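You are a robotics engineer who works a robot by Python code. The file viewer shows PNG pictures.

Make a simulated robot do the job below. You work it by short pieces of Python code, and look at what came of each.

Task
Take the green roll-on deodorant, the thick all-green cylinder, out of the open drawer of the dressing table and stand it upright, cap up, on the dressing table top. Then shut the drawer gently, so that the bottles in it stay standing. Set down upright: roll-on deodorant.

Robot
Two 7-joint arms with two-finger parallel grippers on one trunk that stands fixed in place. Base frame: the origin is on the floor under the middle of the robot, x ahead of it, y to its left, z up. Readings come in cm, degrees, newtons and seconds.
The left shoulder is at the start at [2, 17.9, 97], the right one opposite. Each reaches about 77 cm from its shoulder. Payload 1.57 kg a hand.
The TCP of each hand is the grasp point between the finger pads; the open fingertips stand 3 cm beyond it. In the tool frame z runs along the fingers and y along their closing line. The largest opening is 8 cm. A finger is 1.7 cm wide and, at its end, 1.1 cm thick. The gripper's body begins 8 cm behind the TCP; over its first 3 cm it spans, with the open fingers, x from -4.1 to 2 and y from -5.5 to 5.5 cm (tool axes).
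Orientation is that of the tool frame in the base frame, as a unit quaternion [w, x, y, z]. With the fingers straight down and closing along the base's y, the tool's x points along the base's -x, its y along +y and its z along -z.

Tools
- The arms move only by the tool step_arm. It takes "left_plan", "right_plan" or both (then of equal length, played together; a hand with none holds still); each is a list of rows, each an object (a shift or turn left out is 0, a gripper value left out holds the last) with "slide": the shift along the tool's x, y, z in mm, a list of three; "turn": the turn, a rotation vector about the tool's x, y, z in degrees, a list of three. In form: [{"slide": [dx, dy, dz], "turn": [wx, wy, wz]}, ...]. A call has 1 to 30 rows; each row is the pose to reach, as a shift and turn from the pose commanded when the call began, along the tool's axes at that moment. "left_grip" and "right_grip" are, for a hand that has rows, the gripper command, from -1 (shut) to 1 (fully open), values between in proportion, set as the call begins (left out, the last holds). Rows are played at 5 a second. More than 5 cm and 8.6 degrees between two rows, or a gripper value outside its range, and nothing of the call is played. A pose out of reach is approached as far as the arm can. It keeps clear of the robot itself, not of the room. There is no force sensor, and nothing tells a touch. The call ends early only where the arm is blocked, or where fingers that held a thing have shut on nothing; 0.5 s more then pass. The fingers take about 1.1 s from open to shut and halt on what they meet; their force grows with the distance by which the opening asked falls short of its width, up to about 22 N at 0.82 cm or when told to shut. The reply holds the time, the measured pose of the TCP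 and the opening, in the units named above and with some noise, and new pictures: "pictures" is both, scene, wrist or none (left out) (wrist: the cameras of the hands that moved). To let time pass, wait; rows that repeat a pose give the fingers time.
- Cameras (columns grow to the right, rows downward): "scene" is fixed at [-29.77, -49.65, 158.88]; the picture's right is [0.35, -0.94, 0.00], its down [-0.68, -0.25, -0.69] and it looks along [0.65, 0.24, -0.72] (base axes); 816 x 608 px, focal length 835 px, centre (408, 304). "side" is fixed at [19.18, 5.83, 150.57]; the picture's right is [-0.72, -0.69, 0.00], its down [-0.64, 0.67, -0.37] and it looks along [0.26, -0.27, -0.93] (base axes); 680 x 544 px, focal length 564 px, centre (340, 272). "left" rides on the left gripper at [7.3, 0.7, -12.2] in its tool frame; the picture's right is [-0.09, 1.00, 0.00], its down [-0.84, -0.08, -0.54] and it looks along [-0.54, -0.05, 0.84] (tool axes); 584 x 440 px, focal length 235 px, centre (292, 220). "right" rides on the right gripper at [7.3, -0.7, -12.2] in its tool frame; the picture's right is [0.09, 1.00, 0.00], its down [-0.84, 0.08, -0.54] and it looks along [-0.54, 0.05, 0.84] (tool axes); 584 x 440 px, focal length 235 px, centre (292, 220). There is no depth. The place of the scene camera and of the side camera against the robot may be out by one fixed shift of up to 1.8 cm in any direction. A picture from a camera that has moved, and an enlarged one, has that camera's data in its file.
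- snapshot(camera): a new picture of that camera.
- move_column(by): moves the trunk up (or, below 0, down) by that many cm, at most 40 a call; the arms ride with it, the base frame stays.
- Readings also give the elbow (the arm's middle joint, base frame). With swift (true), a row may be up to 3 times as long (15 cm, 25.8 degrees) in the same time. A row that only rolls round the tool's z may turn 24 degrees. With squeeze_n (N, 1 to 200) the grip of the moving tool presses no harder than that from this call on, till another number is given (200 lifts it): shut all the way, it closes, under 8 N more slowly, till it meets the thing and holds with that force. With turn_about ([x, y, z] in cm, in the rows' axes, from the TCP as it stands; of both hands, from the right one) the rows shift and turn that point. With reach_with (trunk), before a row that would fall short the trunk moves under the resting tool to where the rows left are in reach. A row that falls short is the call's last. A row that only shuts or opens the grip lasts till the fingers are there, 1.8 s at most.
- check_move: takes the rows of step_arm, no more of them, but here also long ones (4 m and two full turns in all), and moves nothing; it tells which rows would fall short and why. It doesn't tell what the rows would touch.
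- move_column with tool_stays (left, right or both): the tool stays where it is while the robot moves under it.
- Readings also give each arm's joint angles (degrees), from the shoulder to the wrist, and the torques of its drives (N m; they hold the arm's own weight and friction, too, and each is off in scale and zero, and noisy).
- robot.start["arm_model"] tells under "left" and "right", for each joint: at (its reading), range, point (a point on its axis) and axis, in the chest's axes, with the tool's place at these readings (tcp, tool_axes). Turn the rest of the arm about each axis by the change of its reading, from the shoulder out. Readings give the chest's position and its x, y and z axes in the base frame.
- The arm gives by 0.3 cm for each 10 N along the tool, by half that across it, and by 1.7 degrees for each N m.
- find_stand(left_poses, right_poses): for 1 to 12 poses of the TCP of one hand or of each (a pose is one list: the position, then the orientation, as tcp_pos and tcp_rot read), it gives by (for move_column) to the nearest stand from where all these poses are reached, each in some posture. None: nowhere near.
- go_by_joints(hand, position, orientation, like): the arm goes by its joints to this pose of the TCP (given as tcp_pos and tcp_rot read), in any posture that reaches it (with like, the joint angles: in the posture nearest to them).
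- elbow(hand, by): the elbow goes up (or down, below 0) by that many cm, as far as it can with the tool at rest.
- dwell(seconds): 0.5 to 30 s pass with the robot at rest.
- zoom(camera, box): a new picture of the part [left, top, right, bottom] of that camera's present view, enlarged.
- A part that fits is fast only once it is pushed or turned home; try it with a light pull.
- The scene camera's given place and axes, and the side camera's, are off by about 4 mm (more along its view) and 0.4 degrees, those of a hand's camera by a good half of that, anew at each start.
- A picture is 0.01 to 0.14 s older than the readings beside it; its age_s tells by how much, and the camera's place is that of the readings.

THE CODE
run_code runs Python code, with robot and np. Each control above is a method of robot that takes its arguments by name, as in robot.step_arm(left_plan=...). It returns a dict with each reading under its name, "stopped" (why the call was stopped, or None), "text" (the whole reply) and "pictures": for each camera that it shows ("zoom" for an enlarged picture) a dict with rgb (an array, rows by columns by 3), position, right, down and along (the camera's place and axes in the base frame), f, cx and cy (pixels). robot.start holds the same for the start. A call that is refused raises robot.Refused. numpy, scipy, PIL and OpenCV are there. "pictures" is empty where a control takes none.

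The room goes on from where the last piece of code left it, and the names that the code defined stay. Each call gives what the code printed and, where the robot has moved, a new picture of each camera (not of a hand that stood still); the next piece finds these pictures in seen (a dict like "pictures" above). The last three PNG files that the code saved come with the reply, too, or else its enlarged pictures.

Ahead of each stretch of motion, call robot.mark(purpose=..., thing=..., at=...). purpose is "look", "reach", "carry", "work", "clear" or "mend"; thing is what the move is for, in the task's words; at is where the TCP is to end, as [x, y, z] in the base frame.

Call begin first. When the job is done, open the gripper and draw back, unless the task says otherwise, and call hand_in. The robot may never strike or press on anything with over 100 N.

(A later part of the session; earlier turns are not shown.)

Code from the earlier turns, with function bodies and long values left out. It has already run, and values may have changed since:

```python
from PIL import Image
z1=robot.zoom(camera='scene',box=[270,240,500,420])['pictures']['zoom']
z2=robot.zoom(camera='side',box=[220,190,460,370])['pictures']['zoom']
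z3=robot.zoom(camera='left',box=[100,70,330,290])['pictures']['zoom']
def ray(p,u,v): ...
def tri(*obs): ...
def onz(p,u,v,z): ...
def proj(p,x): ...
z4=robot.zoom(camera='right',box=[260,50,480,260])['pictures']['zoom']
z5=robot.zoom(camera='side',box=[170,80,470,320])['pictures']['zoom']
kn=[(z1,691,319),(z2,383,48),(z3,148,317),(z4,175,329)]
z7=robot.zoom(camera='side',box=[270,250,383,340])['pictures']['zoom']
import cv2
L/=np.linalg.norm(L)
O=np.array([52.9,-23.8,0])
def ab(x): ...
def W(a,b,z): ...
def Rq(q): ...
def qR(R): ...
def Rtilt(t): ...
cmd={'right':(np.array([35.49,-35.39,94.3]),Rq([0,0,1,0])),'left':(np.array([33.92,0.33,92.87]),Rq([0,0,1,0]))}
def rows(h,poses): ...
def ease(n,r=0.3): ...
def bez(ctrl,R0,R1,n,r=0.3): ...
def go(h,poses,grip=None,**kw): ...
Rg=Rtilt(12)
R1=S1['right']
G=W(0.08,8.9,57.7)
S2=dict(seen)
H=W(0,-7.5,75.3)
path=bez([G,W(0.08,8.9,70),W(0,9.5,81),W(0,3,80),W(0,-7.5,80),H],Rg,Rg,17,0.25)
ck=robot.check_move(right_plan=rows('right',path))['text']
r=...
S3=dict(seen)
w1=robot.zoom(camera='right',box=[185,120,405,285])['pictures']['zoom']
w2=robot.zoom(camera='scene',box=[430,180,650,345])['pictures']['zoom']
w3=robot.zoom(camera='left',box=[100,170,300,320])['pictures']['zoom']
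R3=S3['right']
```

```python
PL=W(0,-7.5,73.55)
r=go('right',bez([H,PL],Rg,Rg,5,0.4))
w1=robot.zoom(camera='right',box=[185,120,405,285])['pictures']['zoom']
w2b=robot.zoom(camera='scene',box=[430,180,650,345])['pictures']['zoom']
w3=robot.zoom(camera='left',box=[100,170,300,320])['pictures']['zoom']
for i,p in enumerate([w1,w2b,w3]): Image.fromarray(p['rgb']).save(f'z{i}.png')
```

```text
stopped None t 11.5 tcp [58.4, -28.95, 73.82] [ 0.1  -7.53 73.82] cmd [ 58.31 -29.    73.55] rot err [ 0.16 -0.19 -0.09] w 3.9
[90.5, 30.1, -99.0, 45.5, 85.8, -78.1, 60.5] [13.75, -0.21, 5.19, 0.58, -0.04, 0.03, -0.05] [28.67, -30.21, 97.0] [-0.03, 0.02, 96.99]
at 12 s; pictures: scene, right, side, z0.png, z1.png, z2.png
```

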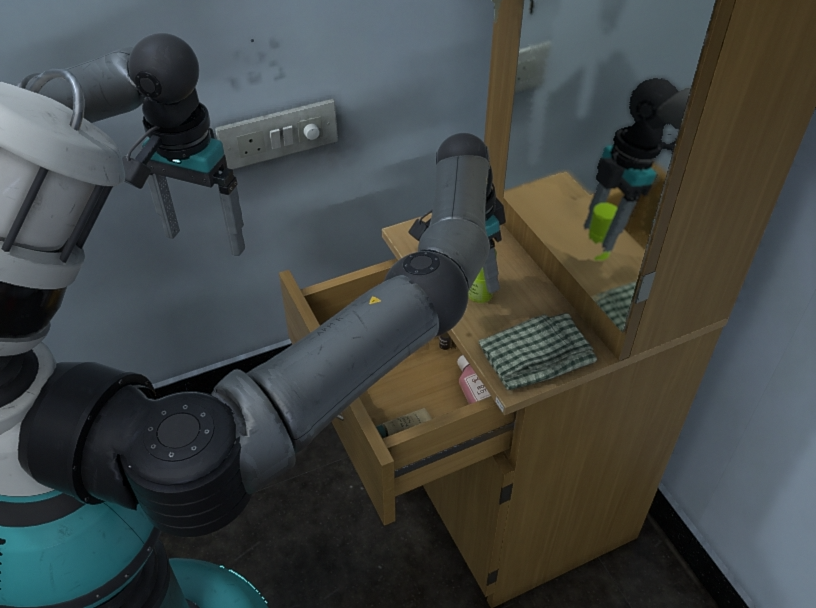

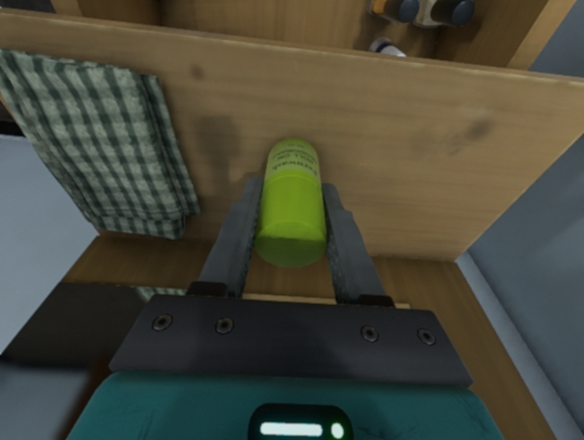

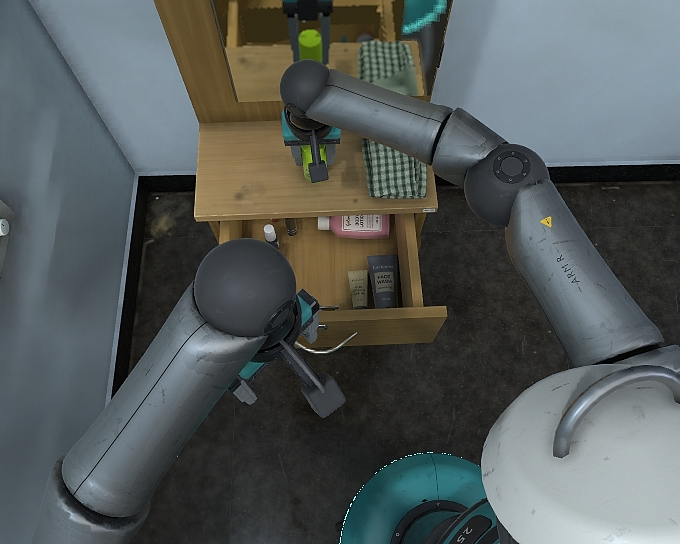

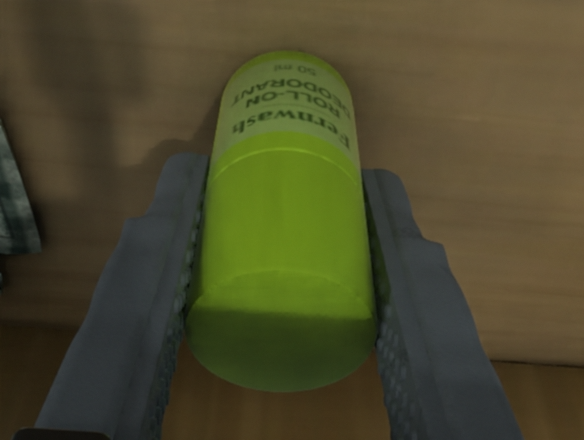

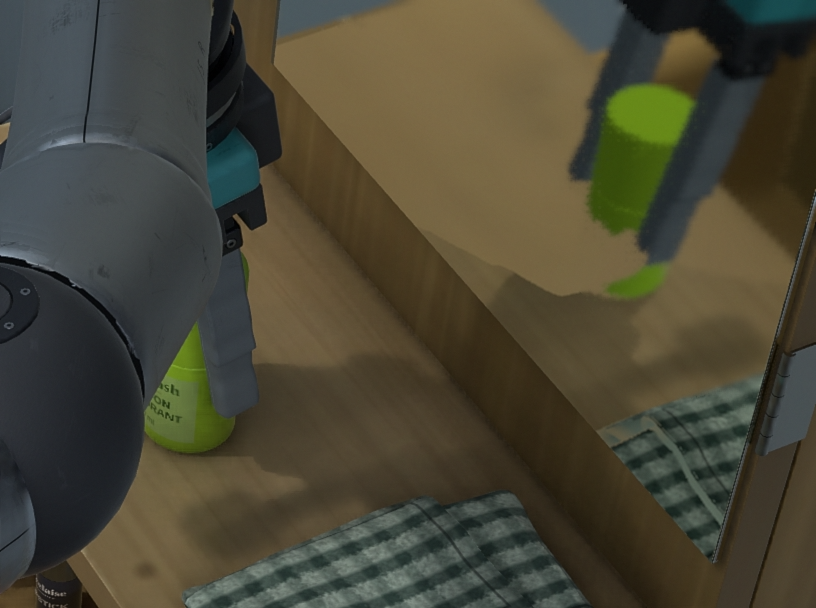

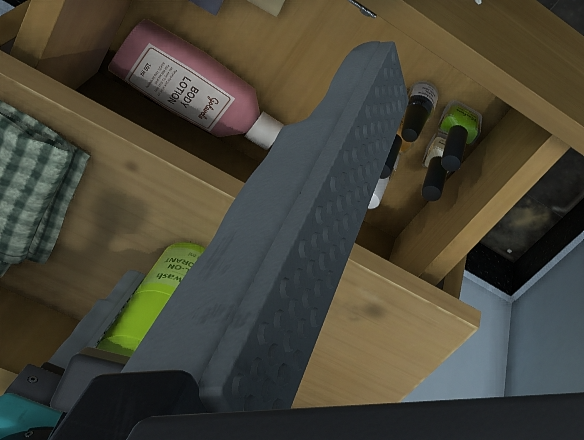

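```python
v1=robot.zoom(camera='scene',box=[350,370,570,535])['pictures']['zoom']
v2=robot.zoom(camera='side',box=[360,180,480,276])['pictures']['zoom']
v3=robot.zoom(camera='left',box=[40,140,160,230])['pictures']['zoom']
for i,p in enumerate([v1,v2,v3]): Image.fromarray(p['rgb']).save(f'z{i}.png')
```

```text
at 12 s; pictures: z0.png, z1.png, z2.png
```

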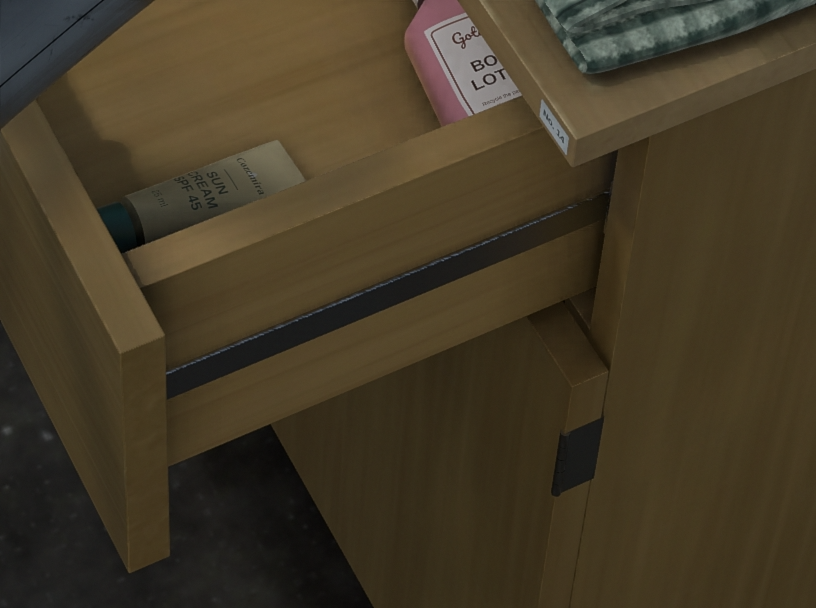

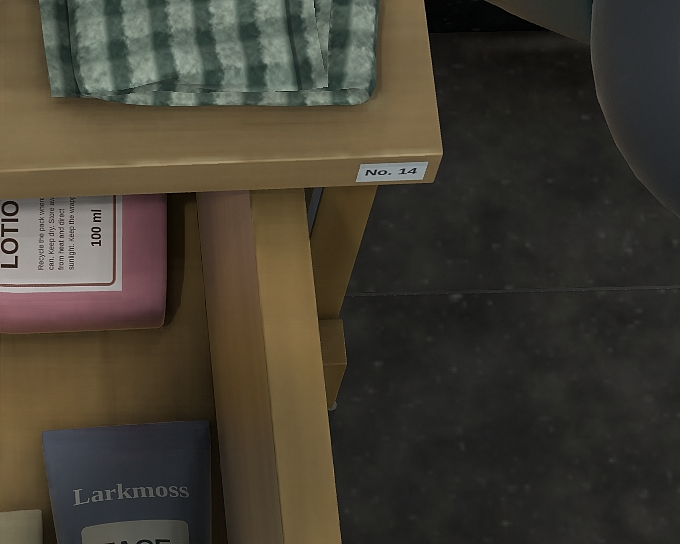

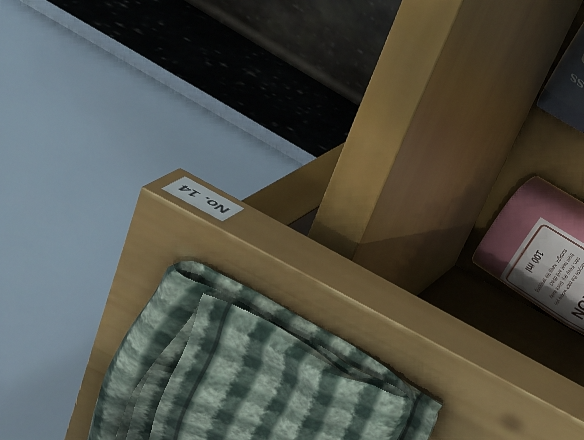

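```python
for nm,o in dict(doorOut=[(v1,572,386),(v2,346,364)],doorIn=[(v1,608,371),(v2,343,319)],top=[(v1,576,138),(v2,441,153)],topB=[(v1,573,166),(v2,434,182)],drOut=[(v1,121,353),(z2,644,375)],drIn=[(v1,164,335),(z2,640,346)],drBot=[(v1,130,572),(z2,601,449)],
   top3=[(v1,576,138),(v2,441,153),(v3,143,189),(z4,86,198),(R1,57,290)],drOut3=[(v1,121,353),(z2,644,375),(z3,83,23),(z4,283,20)]).items():
    x,e=tri(*o);print(nm,ab(x),e)
R2=S2['right']
print('lock',[ (ab(x),e) for x,e in [tri((R2,345,27),(R1,310,61),(z1,206,446),(z7,314,470))]])
for p,pts in[(R2,[(300,203),(300,60)]),(R1,[(300,119),(300,76)])]:
    for z in(64.6,65.0): print(z,[ab(onz(p,u,v,z)) for u,v in pts])
Rp=Rtilt(30)
C1=W(-0.5,0.5,78.5)
p1=bez([PL,W(0,-5.5,77),C1],Rg,Rg,6,0.4)
PS=W(-9.5,21.8,62.8)
p2=bez([C1,W(-6,12,79),W(-9.5,24,74),W(-9.5,23.5,65),PS],Rg,Rp,14)
print([ab(p) for p,_ in p2])
lf=[np.array([33.9,y,z]) for y in(-4.8,5.4) for z in np.arange(89.8,104,1.)]
for p,R in p2:
    wr=p+R.apply([0,0,-21]);cam=p+R.apply([8,0,-13])
    print(ab(p+R.apply([-.85,0,3])),ab(wr),round(min(np.linalg.norm(wr-f) for f in lf),1),round(min(np.linalg.norm(cam-f) for f in lf),1))
print(robot.check_move(right_plan=rows('right',p1+p2+[(W(-9.5,12,62.8),Rp),(W(-9.5,0.3,62.8),Rp)]))['text'])
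```

```text
doorOut [-20.18  -1.47  48.81] [0.09, 0.09]
doorIn [-20.24  -3.17  48.88] [0.08, 0.08]
top [-20.38   0.21  67.16] [0.04, 0.04]
topB [-20.43   0.23  65.47] [0.08, 0.08]
drOut [-20.21  18.63  64.98] [0.07, 0.07]
drIn [-20.19  16.92  64.97] [0.06, 0.06]
drBot [-20.18  18.65  49.26] [0.12, 0.12]
top3 [-20.23  -0.02  67.23] [0.22, 0.32, 0.04, 0.14, 0.36]
drOut3 [-20.04  18.38  64.78] [0.12, 0.33, 0.14, 0.4]
lock [(array([ 0.12, 18.39, 61.85]), [0.33, 0.39, 0.27, 0.54])]
64.6 [array([-0.33, 15.62, 64.6 ]), array([-0.61, 17.96, 64.6 ])]
65.0 [array([-0.38, 15.96, 65.  ]), array([-0.62, 18.03, 65.  ])]
64.6 [array([-0.09, 15.81, 64.6 ]), array([-0.33, 17.84, 64.6 ])]
65.0 [array([-0.11, 15.96, 65.  ]), array([-0.35, 17.94, 65.  ])]
[array([-0.67,  0.86, 78.51]), array([-1.17,  1.93, 78.53]), array([-1.99,  3.74, 78.48]), array([-3.08,  6.27, 78.24]), array([-4.32,  9.29, 77.68]), array([-5.48, 12.27, 76.79]), array([-6.56, 15.15, 75.53]), array([-7.54, 17.83, 73.83]), array([-8.38, 20.16, 71.62]), array([-9.03, 21.86, 68.87]), array([-9.37, 22.53, 66.21]), array([-9.48, 22.41, 64.25]), array([-9.5 , 22.01, 63.13]), array([-9.5, 21.8, 62.8])]
[-0.67 -0.61 75.76] [-0.67  5.3  99.04] 21.6 15.5
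[-1.17  0.44 75.8 ] [-1.17  6.61 99.  ] 20.3 14.3
[-1.99  2.19 75.77] [-1.99  8.81 98.86] 18.2 12.5
[-3.08  4.65 75.58] [-3.08 11.88 98.48] 15.4 10.1
[-4.32  7.58 75.07] [-4.32 15.54 97.73] 12.3 8.0
[-5.48 10.48 74.24] [-5.48 19.16 96.63] 9.8 7.4
[-6.56 13.28 73.03] [-6.56 22.67 95.14] 8.2 8.7
[-7.54 15.88 71.39] [-7.54 25.98 93.18] 8.1 11.3
[-8.38 18.13 69.25] [-8.38 28.92 90.7 ] 9.2 14.5
[-9.03 19.76 66.56] [-9.03 31.23 87.66] 10.7 17.9
[-9.37 20.37 63.96] [-9.37 32.4  84.75] 12.4 20.7
[-9.48 20.21 62.04] [-9.48 32.63 82.59] 13.6 22.5
[-9.5  19.79 60.95] [-9.5  32.44 81.36] 14.2 23.4
[-9.5  19.56 60.63] [-9.5  32.3  80.99] 14.4 23.7
every row is in reach
at 12 s; pictures: scene, side
```

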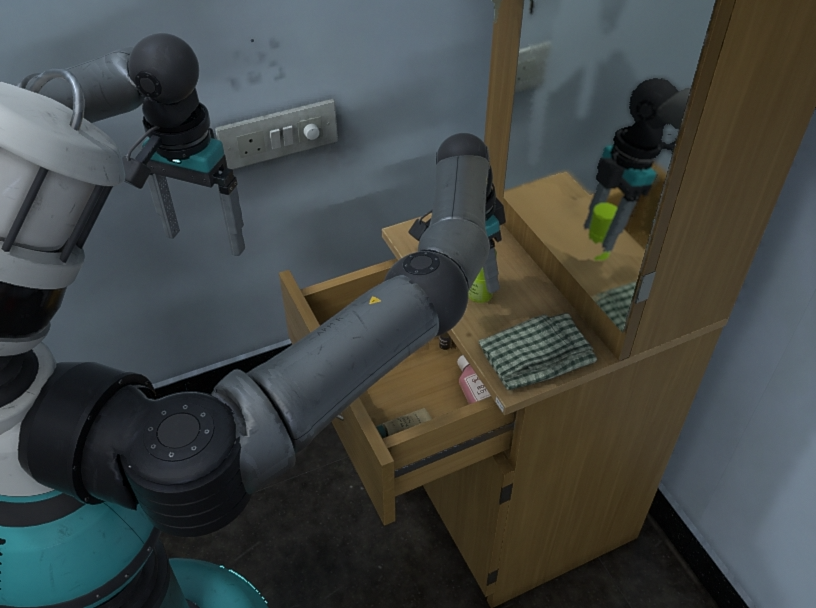

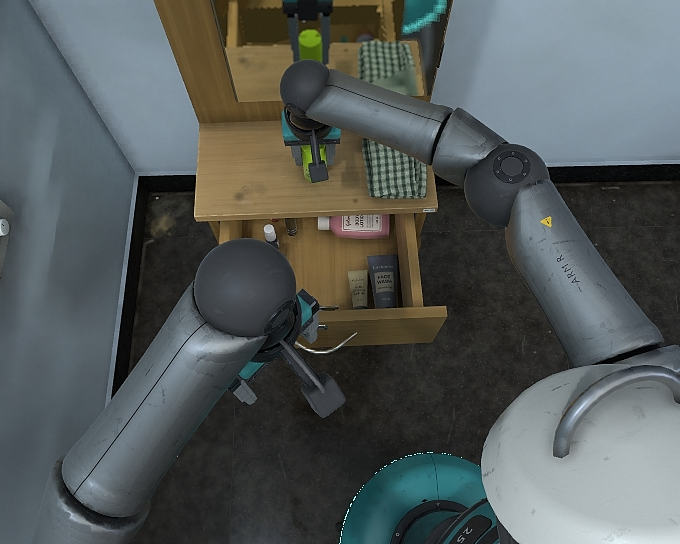

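```python
C1=W(-0.3,-0.5,77.0)
robot.mark(purpose='clear',thing='green roll-on deodorant',at=[float(v) for v in C1.round(1)])
r=go('right',[(PL,Rg)],grip=0.75)
if r['right_grip_width']>6:
    r=go('right',bez([PL,W(0,-4.5,76),C1],Rg,Rg,5,0.4))
```

```text
stopped None t 12.3 tcp [58.39, -28.96, 73.39] [ 0.08 -7.53 73.39] cmd [ 58.31 -29.    73.55] rot err [ 0.16 -0.19 -0.09] w 6.98
[90.2, 30.1, -99.0, 45.5, 85.8, -77.8, 60.5] [16.05, 0.66, 5.14, 0.76, -0.19, -0.11, -0.04] [28.78, -30.02, 96.65] [0.0, 0.01, 96.99]
stopped None t 13.7 tcp [53.24, -24.31, 76.91] [-0.13 -0.6  76.91] cmd [ 53.05 -24.36  77.  ] rot err [ 0.12 -0.31 -0.04] w 6.98
[97.3, 39.0, -101.5, 74.4, 85.3, -82.6, 79.7] [14.51, -0.23, 7.7, 0.16, -0.12, -0.27, -0.09] [26.49, -33.97, 99.42] [0.0, 0.01, 96.98]
at 14 s; pictures: scene, right, side
```

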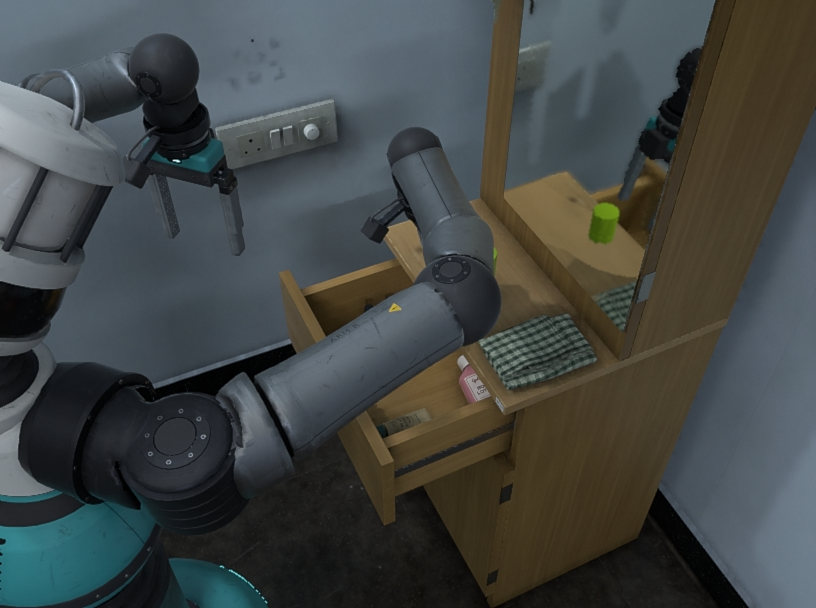

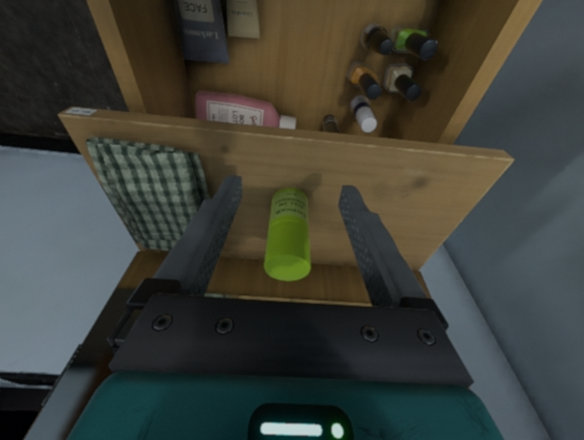

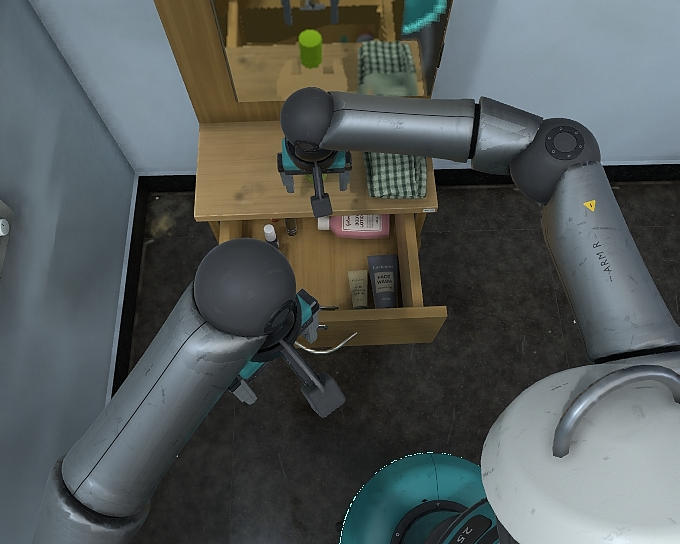

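```python
S4=dict(seen)
Rp=Rtilt(35)
PS=W(-9.3,21.8,61.7)
p2=bez([C1,W(-8,11,77),W(-9.8,24,73.5),W(-9.3,23.5,64),PS],Rg,Rp,14)
for p,R in p2:
    wr=p+R.apply([0,0,-21]);cam=p+R.apply([8,0,-13])
    print(ab(p+R.apply([-.85,0,3])),ab(wr),round(min(np.linalg.norm(wr-f) for f in lf),1),round(min(np.linalg.norm(cam-f) for f in lf),1))
ck=robot.check_move(right_plan=rows('right',p2+[(W(-9.3,12,61.7),Rp),(W(-9.3,0.0,61.7),Rp)]))['text'];print(ck)
if 'every row is in reach' in ck:
    robot.mark(purpose='reach',thing='drawer',at=[float(v) for v in PS.round(1)])
    r=go('right',p2,grip=-1)
```

```text
[-0.52 -1.63 74.25] [-0.52  4.3  97.52] 22.6 16.6
[-1.18 -0.64 74.25] [-1.18  5.63 97.43] 21.3 15.5
[-2.21  1.04 74.21] [-2.21  7.88 97.23] 19.2 13.7
[-3.54  3.45 74.04] [-3.54 11.07 96.81] 16.3 11.5
[-4.96  6.39 73.63] [-4.96 14.93 96.08] 13.1 9.7
[-6.21  9.37 72.95] [-6.21 18.83 95.03] 10.5 9.1
[-7.27 12.32 71.93] [-7.27 22.67 93.6 ] 8.9 10.3
[-8.14 15.13 70.47] [-8.14 26.36 91.7 ] 8.7 12.8
[-8.8  17.63 68.44] [-8.8  29.71 89.19] 9.8 16.0
[-9.2  19.46 65.78] [-9.2  32.39 86.02] 11.8 19.5
[-9.33 20.17 63.14] [-9.33 33.77 82.93] 13.9 22.5
[-9.32 20.03 61.18] [-9.32 34.11 80.63] 15.3 24.4
[-9.3  19.61 60.06] [-9.3  33.97 79.31] 16.0 25.5
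[-9.3  19.38 59.73] [-9.3  33.85 78.9 ] 16.3 25.7
every row is in reach
stopped None t 16.7 tcp [30.63, -15.52, 61.72] [-9.46 21.79 61.72] cmd [ 30.74 -15.4   61.7 ] rot err [ 0.2   0.03 -0.1 ] w 0.0
[79.5, 31.0, -123.5, 129.6, 40.6, -99.2, 154.1] [9.87, 0.94, 5.33, 3.69, -0.28, -0.6, -0.08] [27.52, -30.92, 90.39] [0.0, 0.01, 96.94]
at 17 s; pictures: scene, right, side
```

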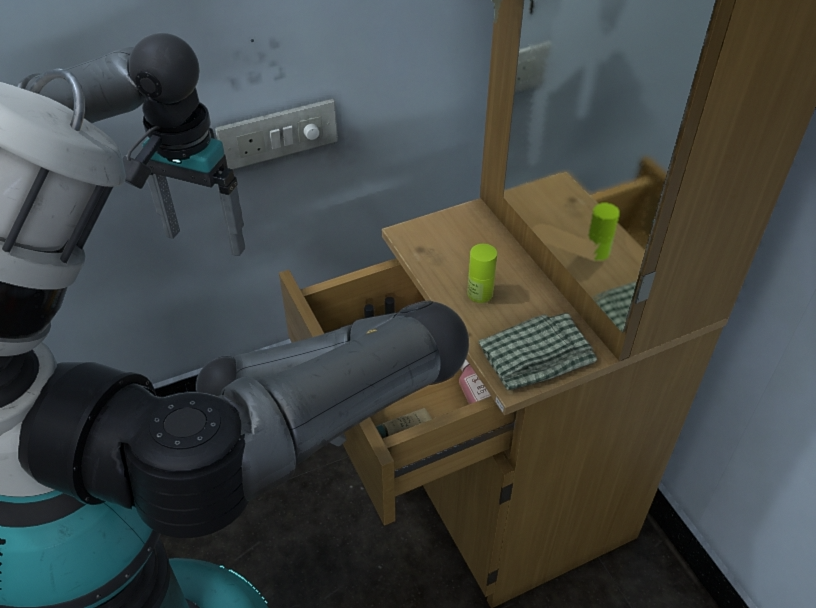

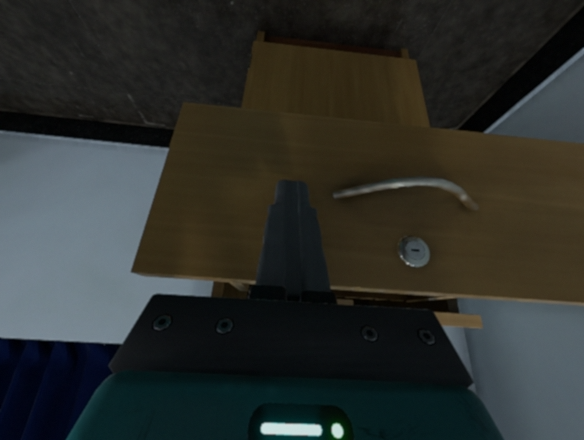

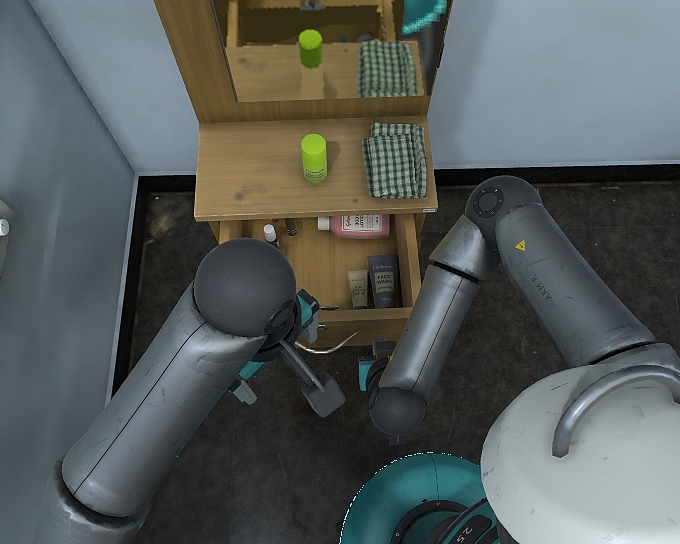

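```python
S5=dict(seen)
robot.mark(purpose='work',thing='drawer',at=[float(v) for v in W(-9.3,0.3,61.7).round(1)])
v=np.array([.8,1.5,1.6,1.6,1.6,1.6,1.8,2.2,2.6,3,3,3,3,3,3,3,2.6,2,1.3,.6])
bs=21.8-np.cumsum(v*.2);print(bs)
r=go('right',[(W(-9.3,b,61.7),Rp) for b in bs])
u1=robot.zoom(camera='scene',box=[350,370,570,535])['pictures']['zoom']
u2=robot.zoom(camera='side',box=[220,170,460,350])['pictures']['zoom']
u3=robot.zoom(camera='left',box=[140,150,320,285])['pictures']['zoom']
for i,p in enumerate([u1,u2,u3]): Image.fromarray(p['rgb']).save(f'z{i}.png')
```

```text
[21.64 21.34 21.02 20.7  20.38 20.06 19.7  19.26 18.74 18.14 17.54 16.94
 16.34 15.74 15.14 14.54 14.02 13.62 13.36 13.24]
stopped None t 21.0 tcp [36.7, -21.11, 61.69] [-9.29 13.54 61.69] cmd [ 36.91 -21.33  61.7 ] rot err [ 0.06  0.35 -0.1 ] w 0.0
[82.2, 42.9, -122.0, 121.8, 37.8, -87.4, 137.9] [11.67, 1.49, 6.09, 1.14, -0.73, -1.06, -0.09] [24.43, -35.94, 92.79] [0.01, 0.03, 97.15]
at 21 s; pictures: scene, right, side, z0.png, z1.png, z2.png
```

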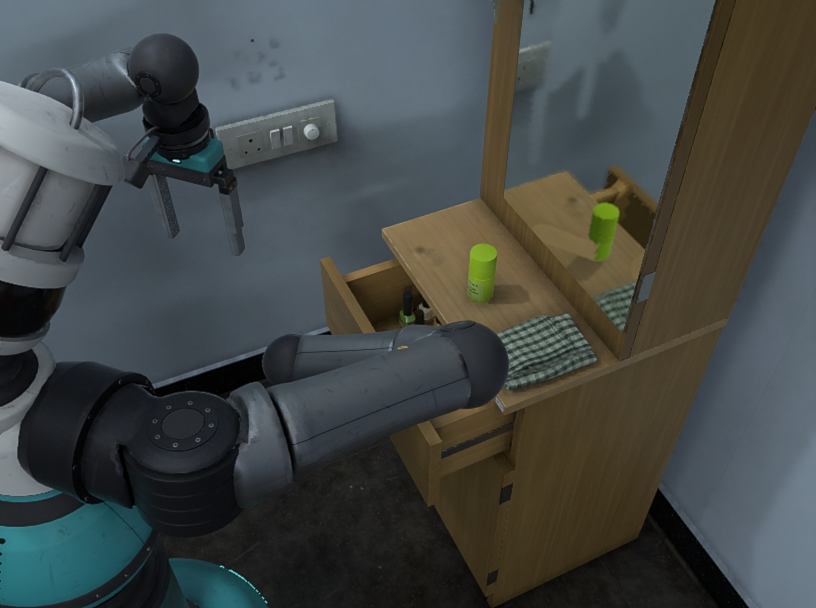

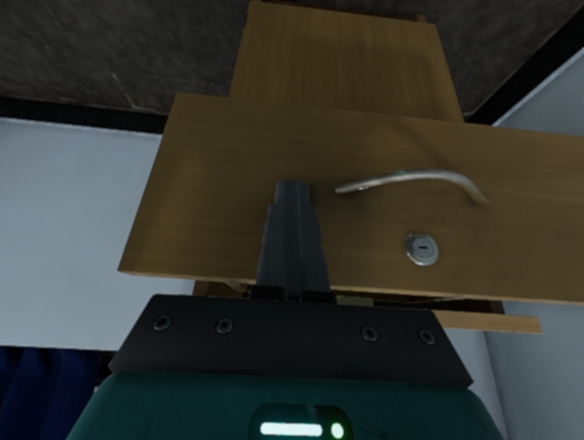

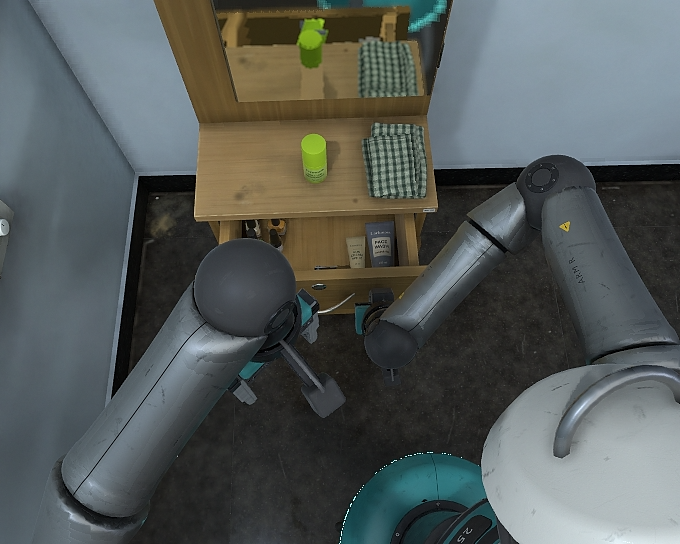

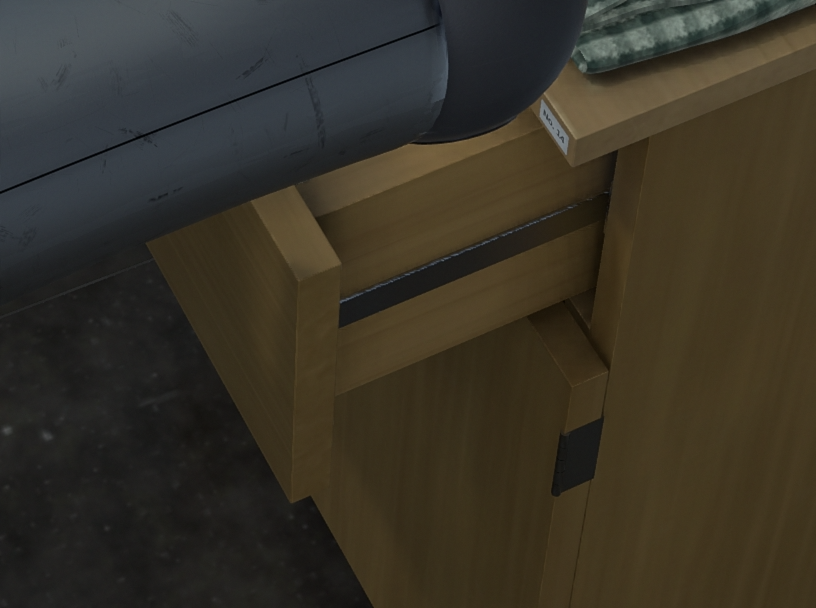

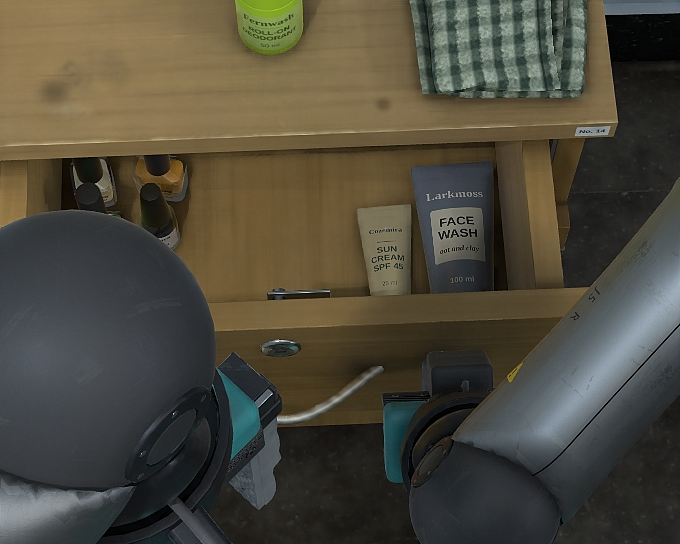

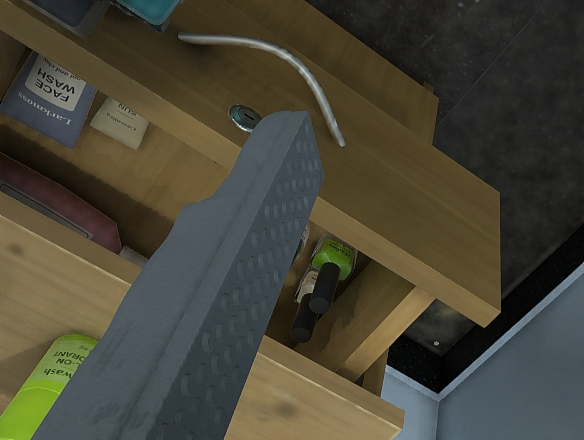

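```python
def ona(p,u,v,a):
    o,d=ray(p,u,v);return ab(o+d*(a-(o-O)@L)/(d@L))
for nm,(p,u,v) in dict(nowOut=(u1,299,282),nowIn=(u1,340,264),nowBot=(u1,292,503),wasOut=(v1,121,353),wasIn=(v1,164,335),wasBot=(v1,130,572),doorOut=(u1,572,386),doorIn=(u1,608,371),carcTop=(u1,649,138),carcMid=(u1,620,310)).items():
    print(nm,ona(p,u,v,-20.2))
```

```text
nowOut [-20.2   11.46  64.87]
nowIn [-20.2    9.78  64.95]
nowBot [-20.2   11.43  49.26]
wasOut [-20.2   18.55  64.99]
wasIn [-20.2   16.87  65.02]
wasBot [-20.2   18.55  49.36]
doorOut [-20.2   -1.53  48.9 ]
doorIn [-20.2   -3.26  48.85]
carcTop [-20.2   -3.34  64.91]
carcMid [-20.2   -3.35  53.31]
at 21 s; pictures: none, as the robot has not moved
```

```python
v=np.array([.7,1.5,2.3]+[3.0]*16+[2.6,2.2,1.8,1.4,1.1,1,1,.9,.8,.6,.3]);v*=(13.24-0.0)/(.2*v.sum())
bs2=13.24-np.cumsum(v*.2);print(len(v),bs2.round(2))
r=go('right',[(W(-9.3,b,61.7),Rp) for b in bs2])
u1=robot.zoom(camera='scene',box=[440,390,576,492])['pictures']['zoom']
u2=robot.zoom(camera='side',box=[180,120,460,330])['pictures']['zoom']
u3=robot.zoom(camera='left',box=[60,130,320,325])['pictures']['zoom']
for i,p in enumerate([u1,u2,u3]): Image.fromarray(p['rgb']).save(f'z{i}.png')
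```

```text
30 [13.1  12.8  12.34 11.74 11.14 10.54  9.94  9.34  8.74  8.14  7.54  6.94
  6.34  5.74  5.14  4.54  3.94  3.34  2.74  2.22  1.78  1.42  1.14  0.92
  0.72  0.52  0.34  0.18  0.06  0.  ]
stopped None t 27.2 tcp [46.06, -30.15, 61.71] [-9.32  0.53 61.71] cmd [ 46.46 -30.5   61.7 ] rot err [-0.2   0.69 -0.18] w 0.0
[87.0, 49.3, -122.8, 101.0, 43.0, -67.2, 117.1] [15.09, 3.09, 7.9, -3.89, -1.69, -1.42, -0.09] [22.63, -38.56, 94.3] [0.01, -0.03, 97.02]
at 27 s; pictures: scene, right, side, z0.png, z1.png, z2.png
```

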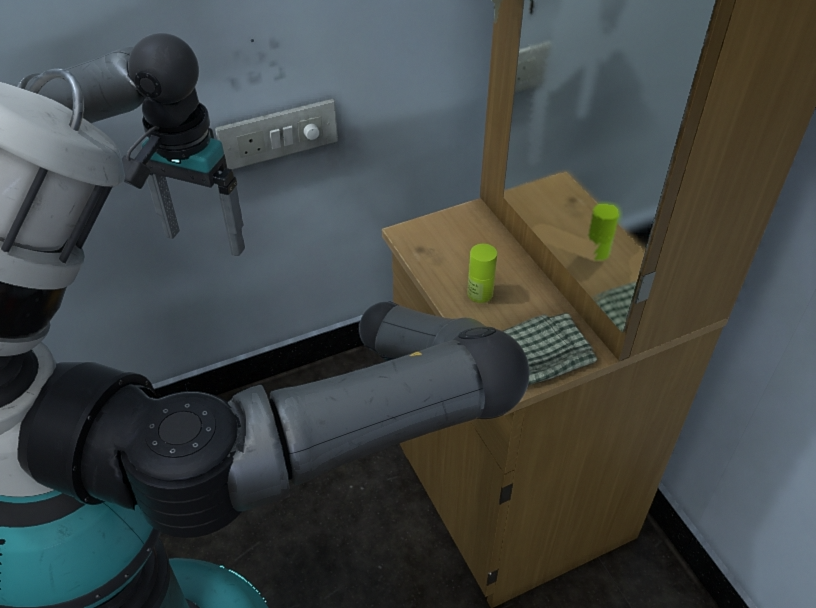

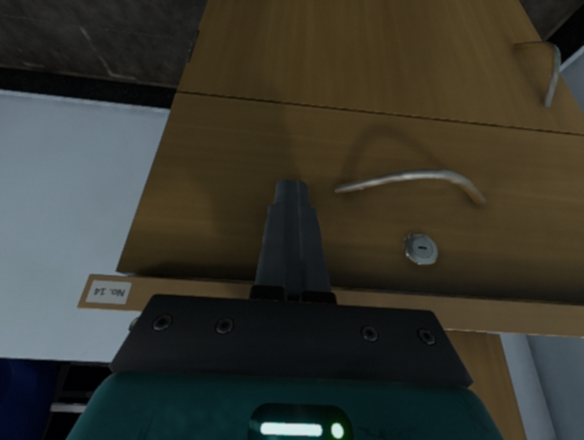

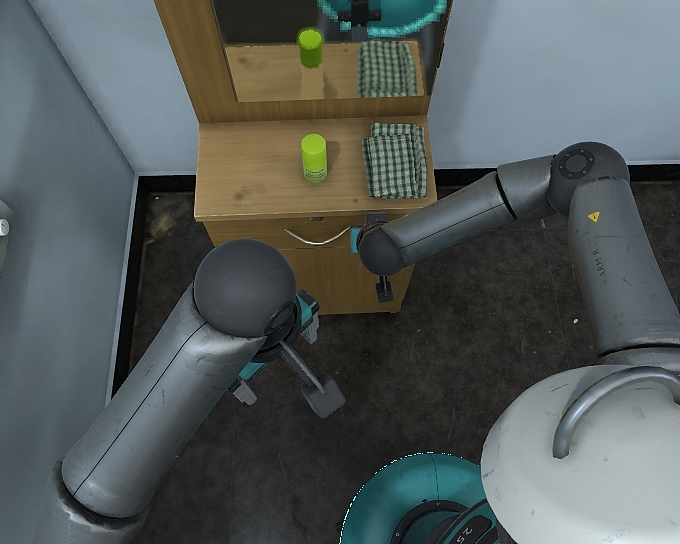

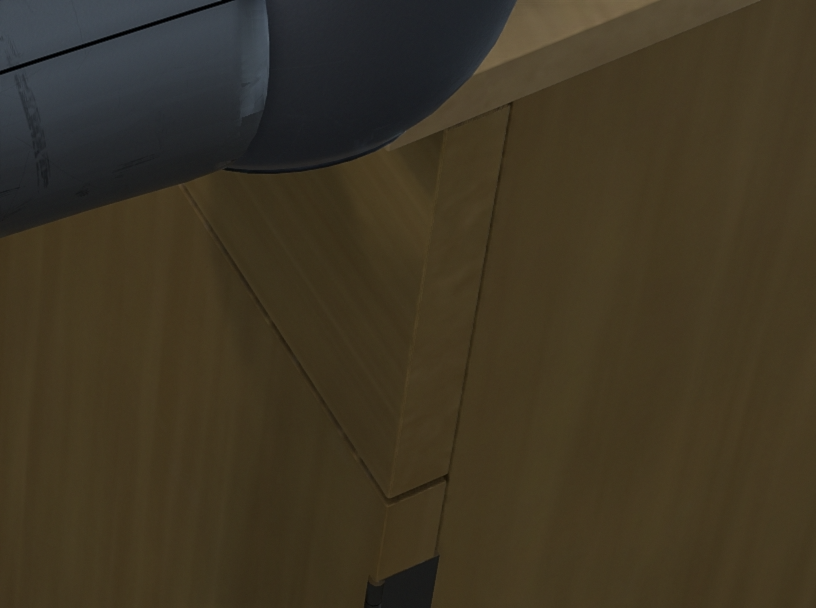

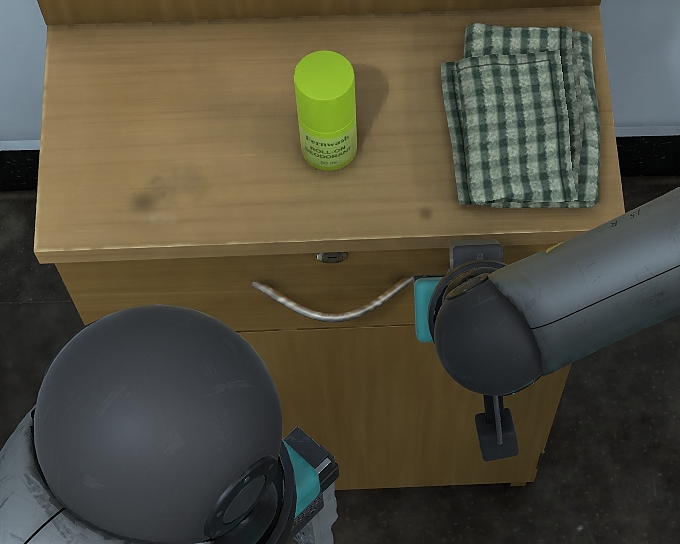

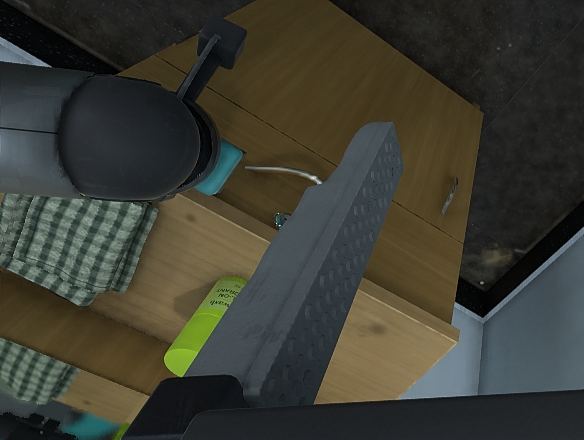

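```python
E=W(-11,13,69)
robot.mark(purpose='clear',thing='drawer',at=[float(v) for v in E.round(1)])
E0=W(-9.6,3,62.9)
r=go('right',bez([cmd['right'][0],W(-9.3,1.5,61.8),E0],Rp,Rp,3,0.4))
r=go('right',bez([E0,E],Rp,Rp,6,0.35),grip=1)
u1=robot.zoom(camera='scene',box=[440,390,576,492])['pictures']['zoom']
u2=robot.zoom(camera='scene',box=[390,200,610,365])['pictures']['zoom']
for i,p in enumerate([u1,u2]): Image.fromarray(p['rgb']).save(f'f{i}.png')
```

```text
stopped None t 28.3 tcp [44.11, -28.67, 62.87] [-9.6   2.96 62.87] cmd [ 44.08 -28.64  62.9 ] rot err [-0.04 -0.11  0.13] w 0.0
[87.8, 50.6, -122.2, 108.1, 41.2, -72.8, 120.8] [11.41, 0.22, 6.74, 1.71, -0.34, -0.53, -0.08] [22.48, -38.59, 94.53] [0.06, -0.06, 97.02]
stopped None t 30.0 tcp [36.14, -22.73, 68.9] [-10.84  12.82  68.9 ] cmd [ 35.9  -22.72  69.  ] rot err [ 0.06  0.06 -0.17] w 7.93
[94.2, 50.2, -120.7, 132.5, 46.1, -91.7, 133.5] [9.79, -0.31, 6.51, 2.45, -0.26, -0.7, -0.07] [22.6, -38.77, 97.03] [0.05, -0.06, 96.99]
at 30 s; pictures: scene, right, side, f0.png, f1.png
```

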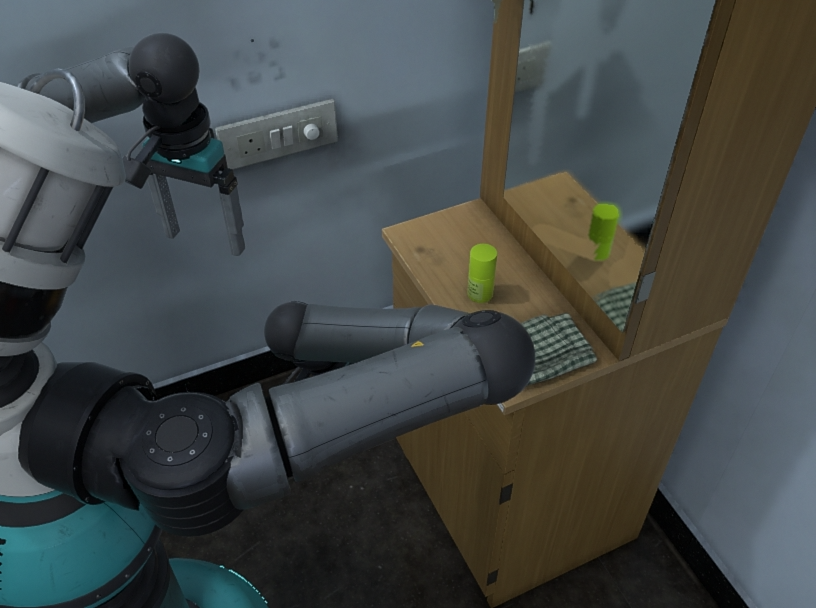

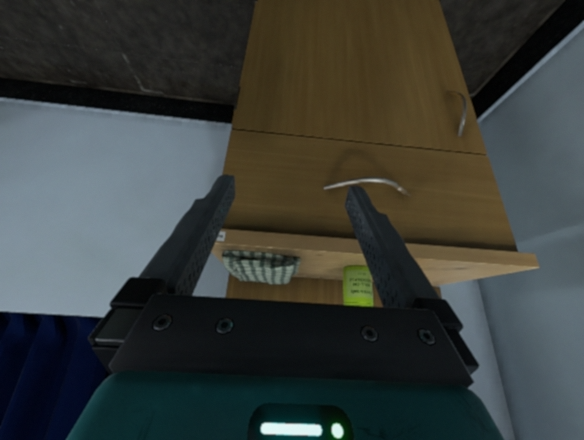

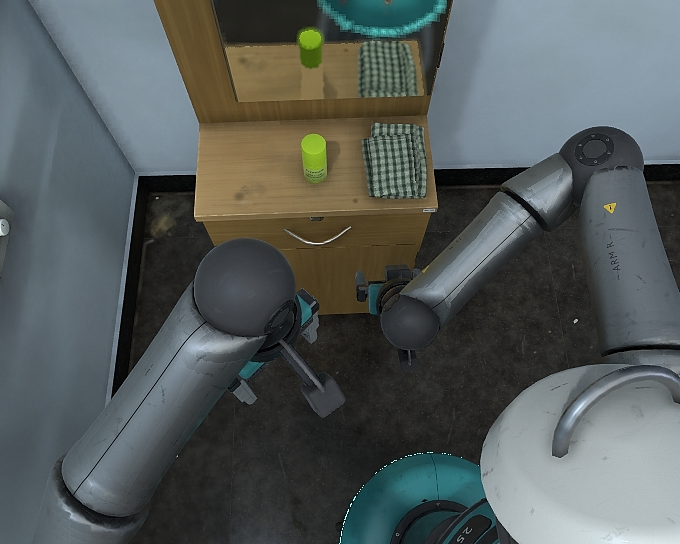

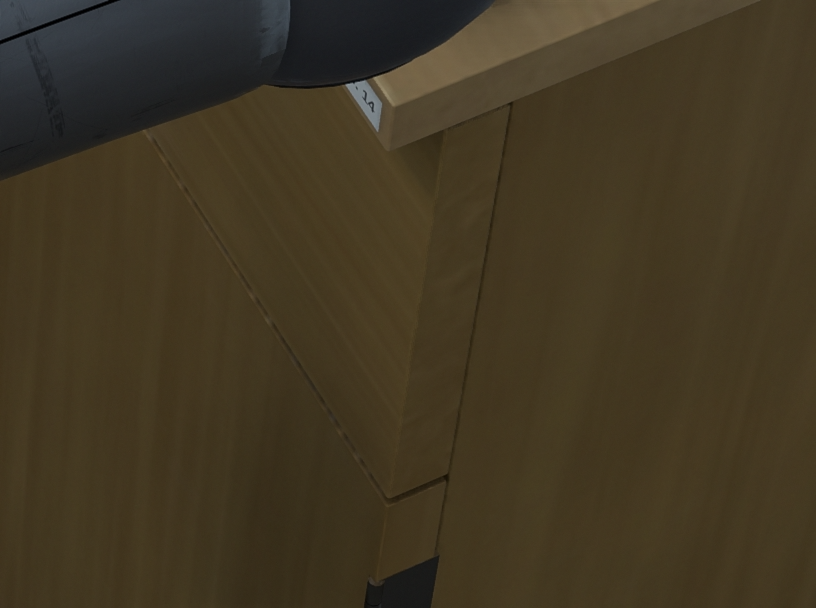

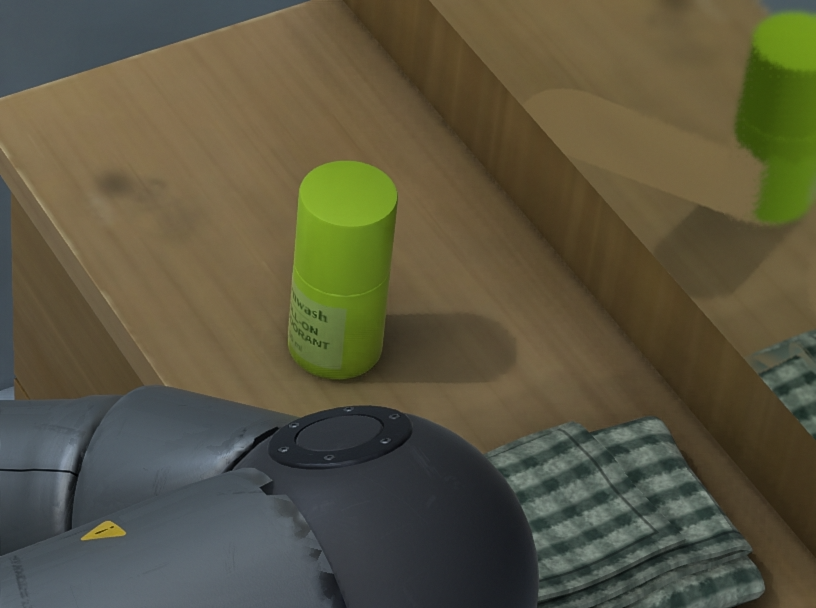

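Request:
hand_in()

```text
Handed in.
```

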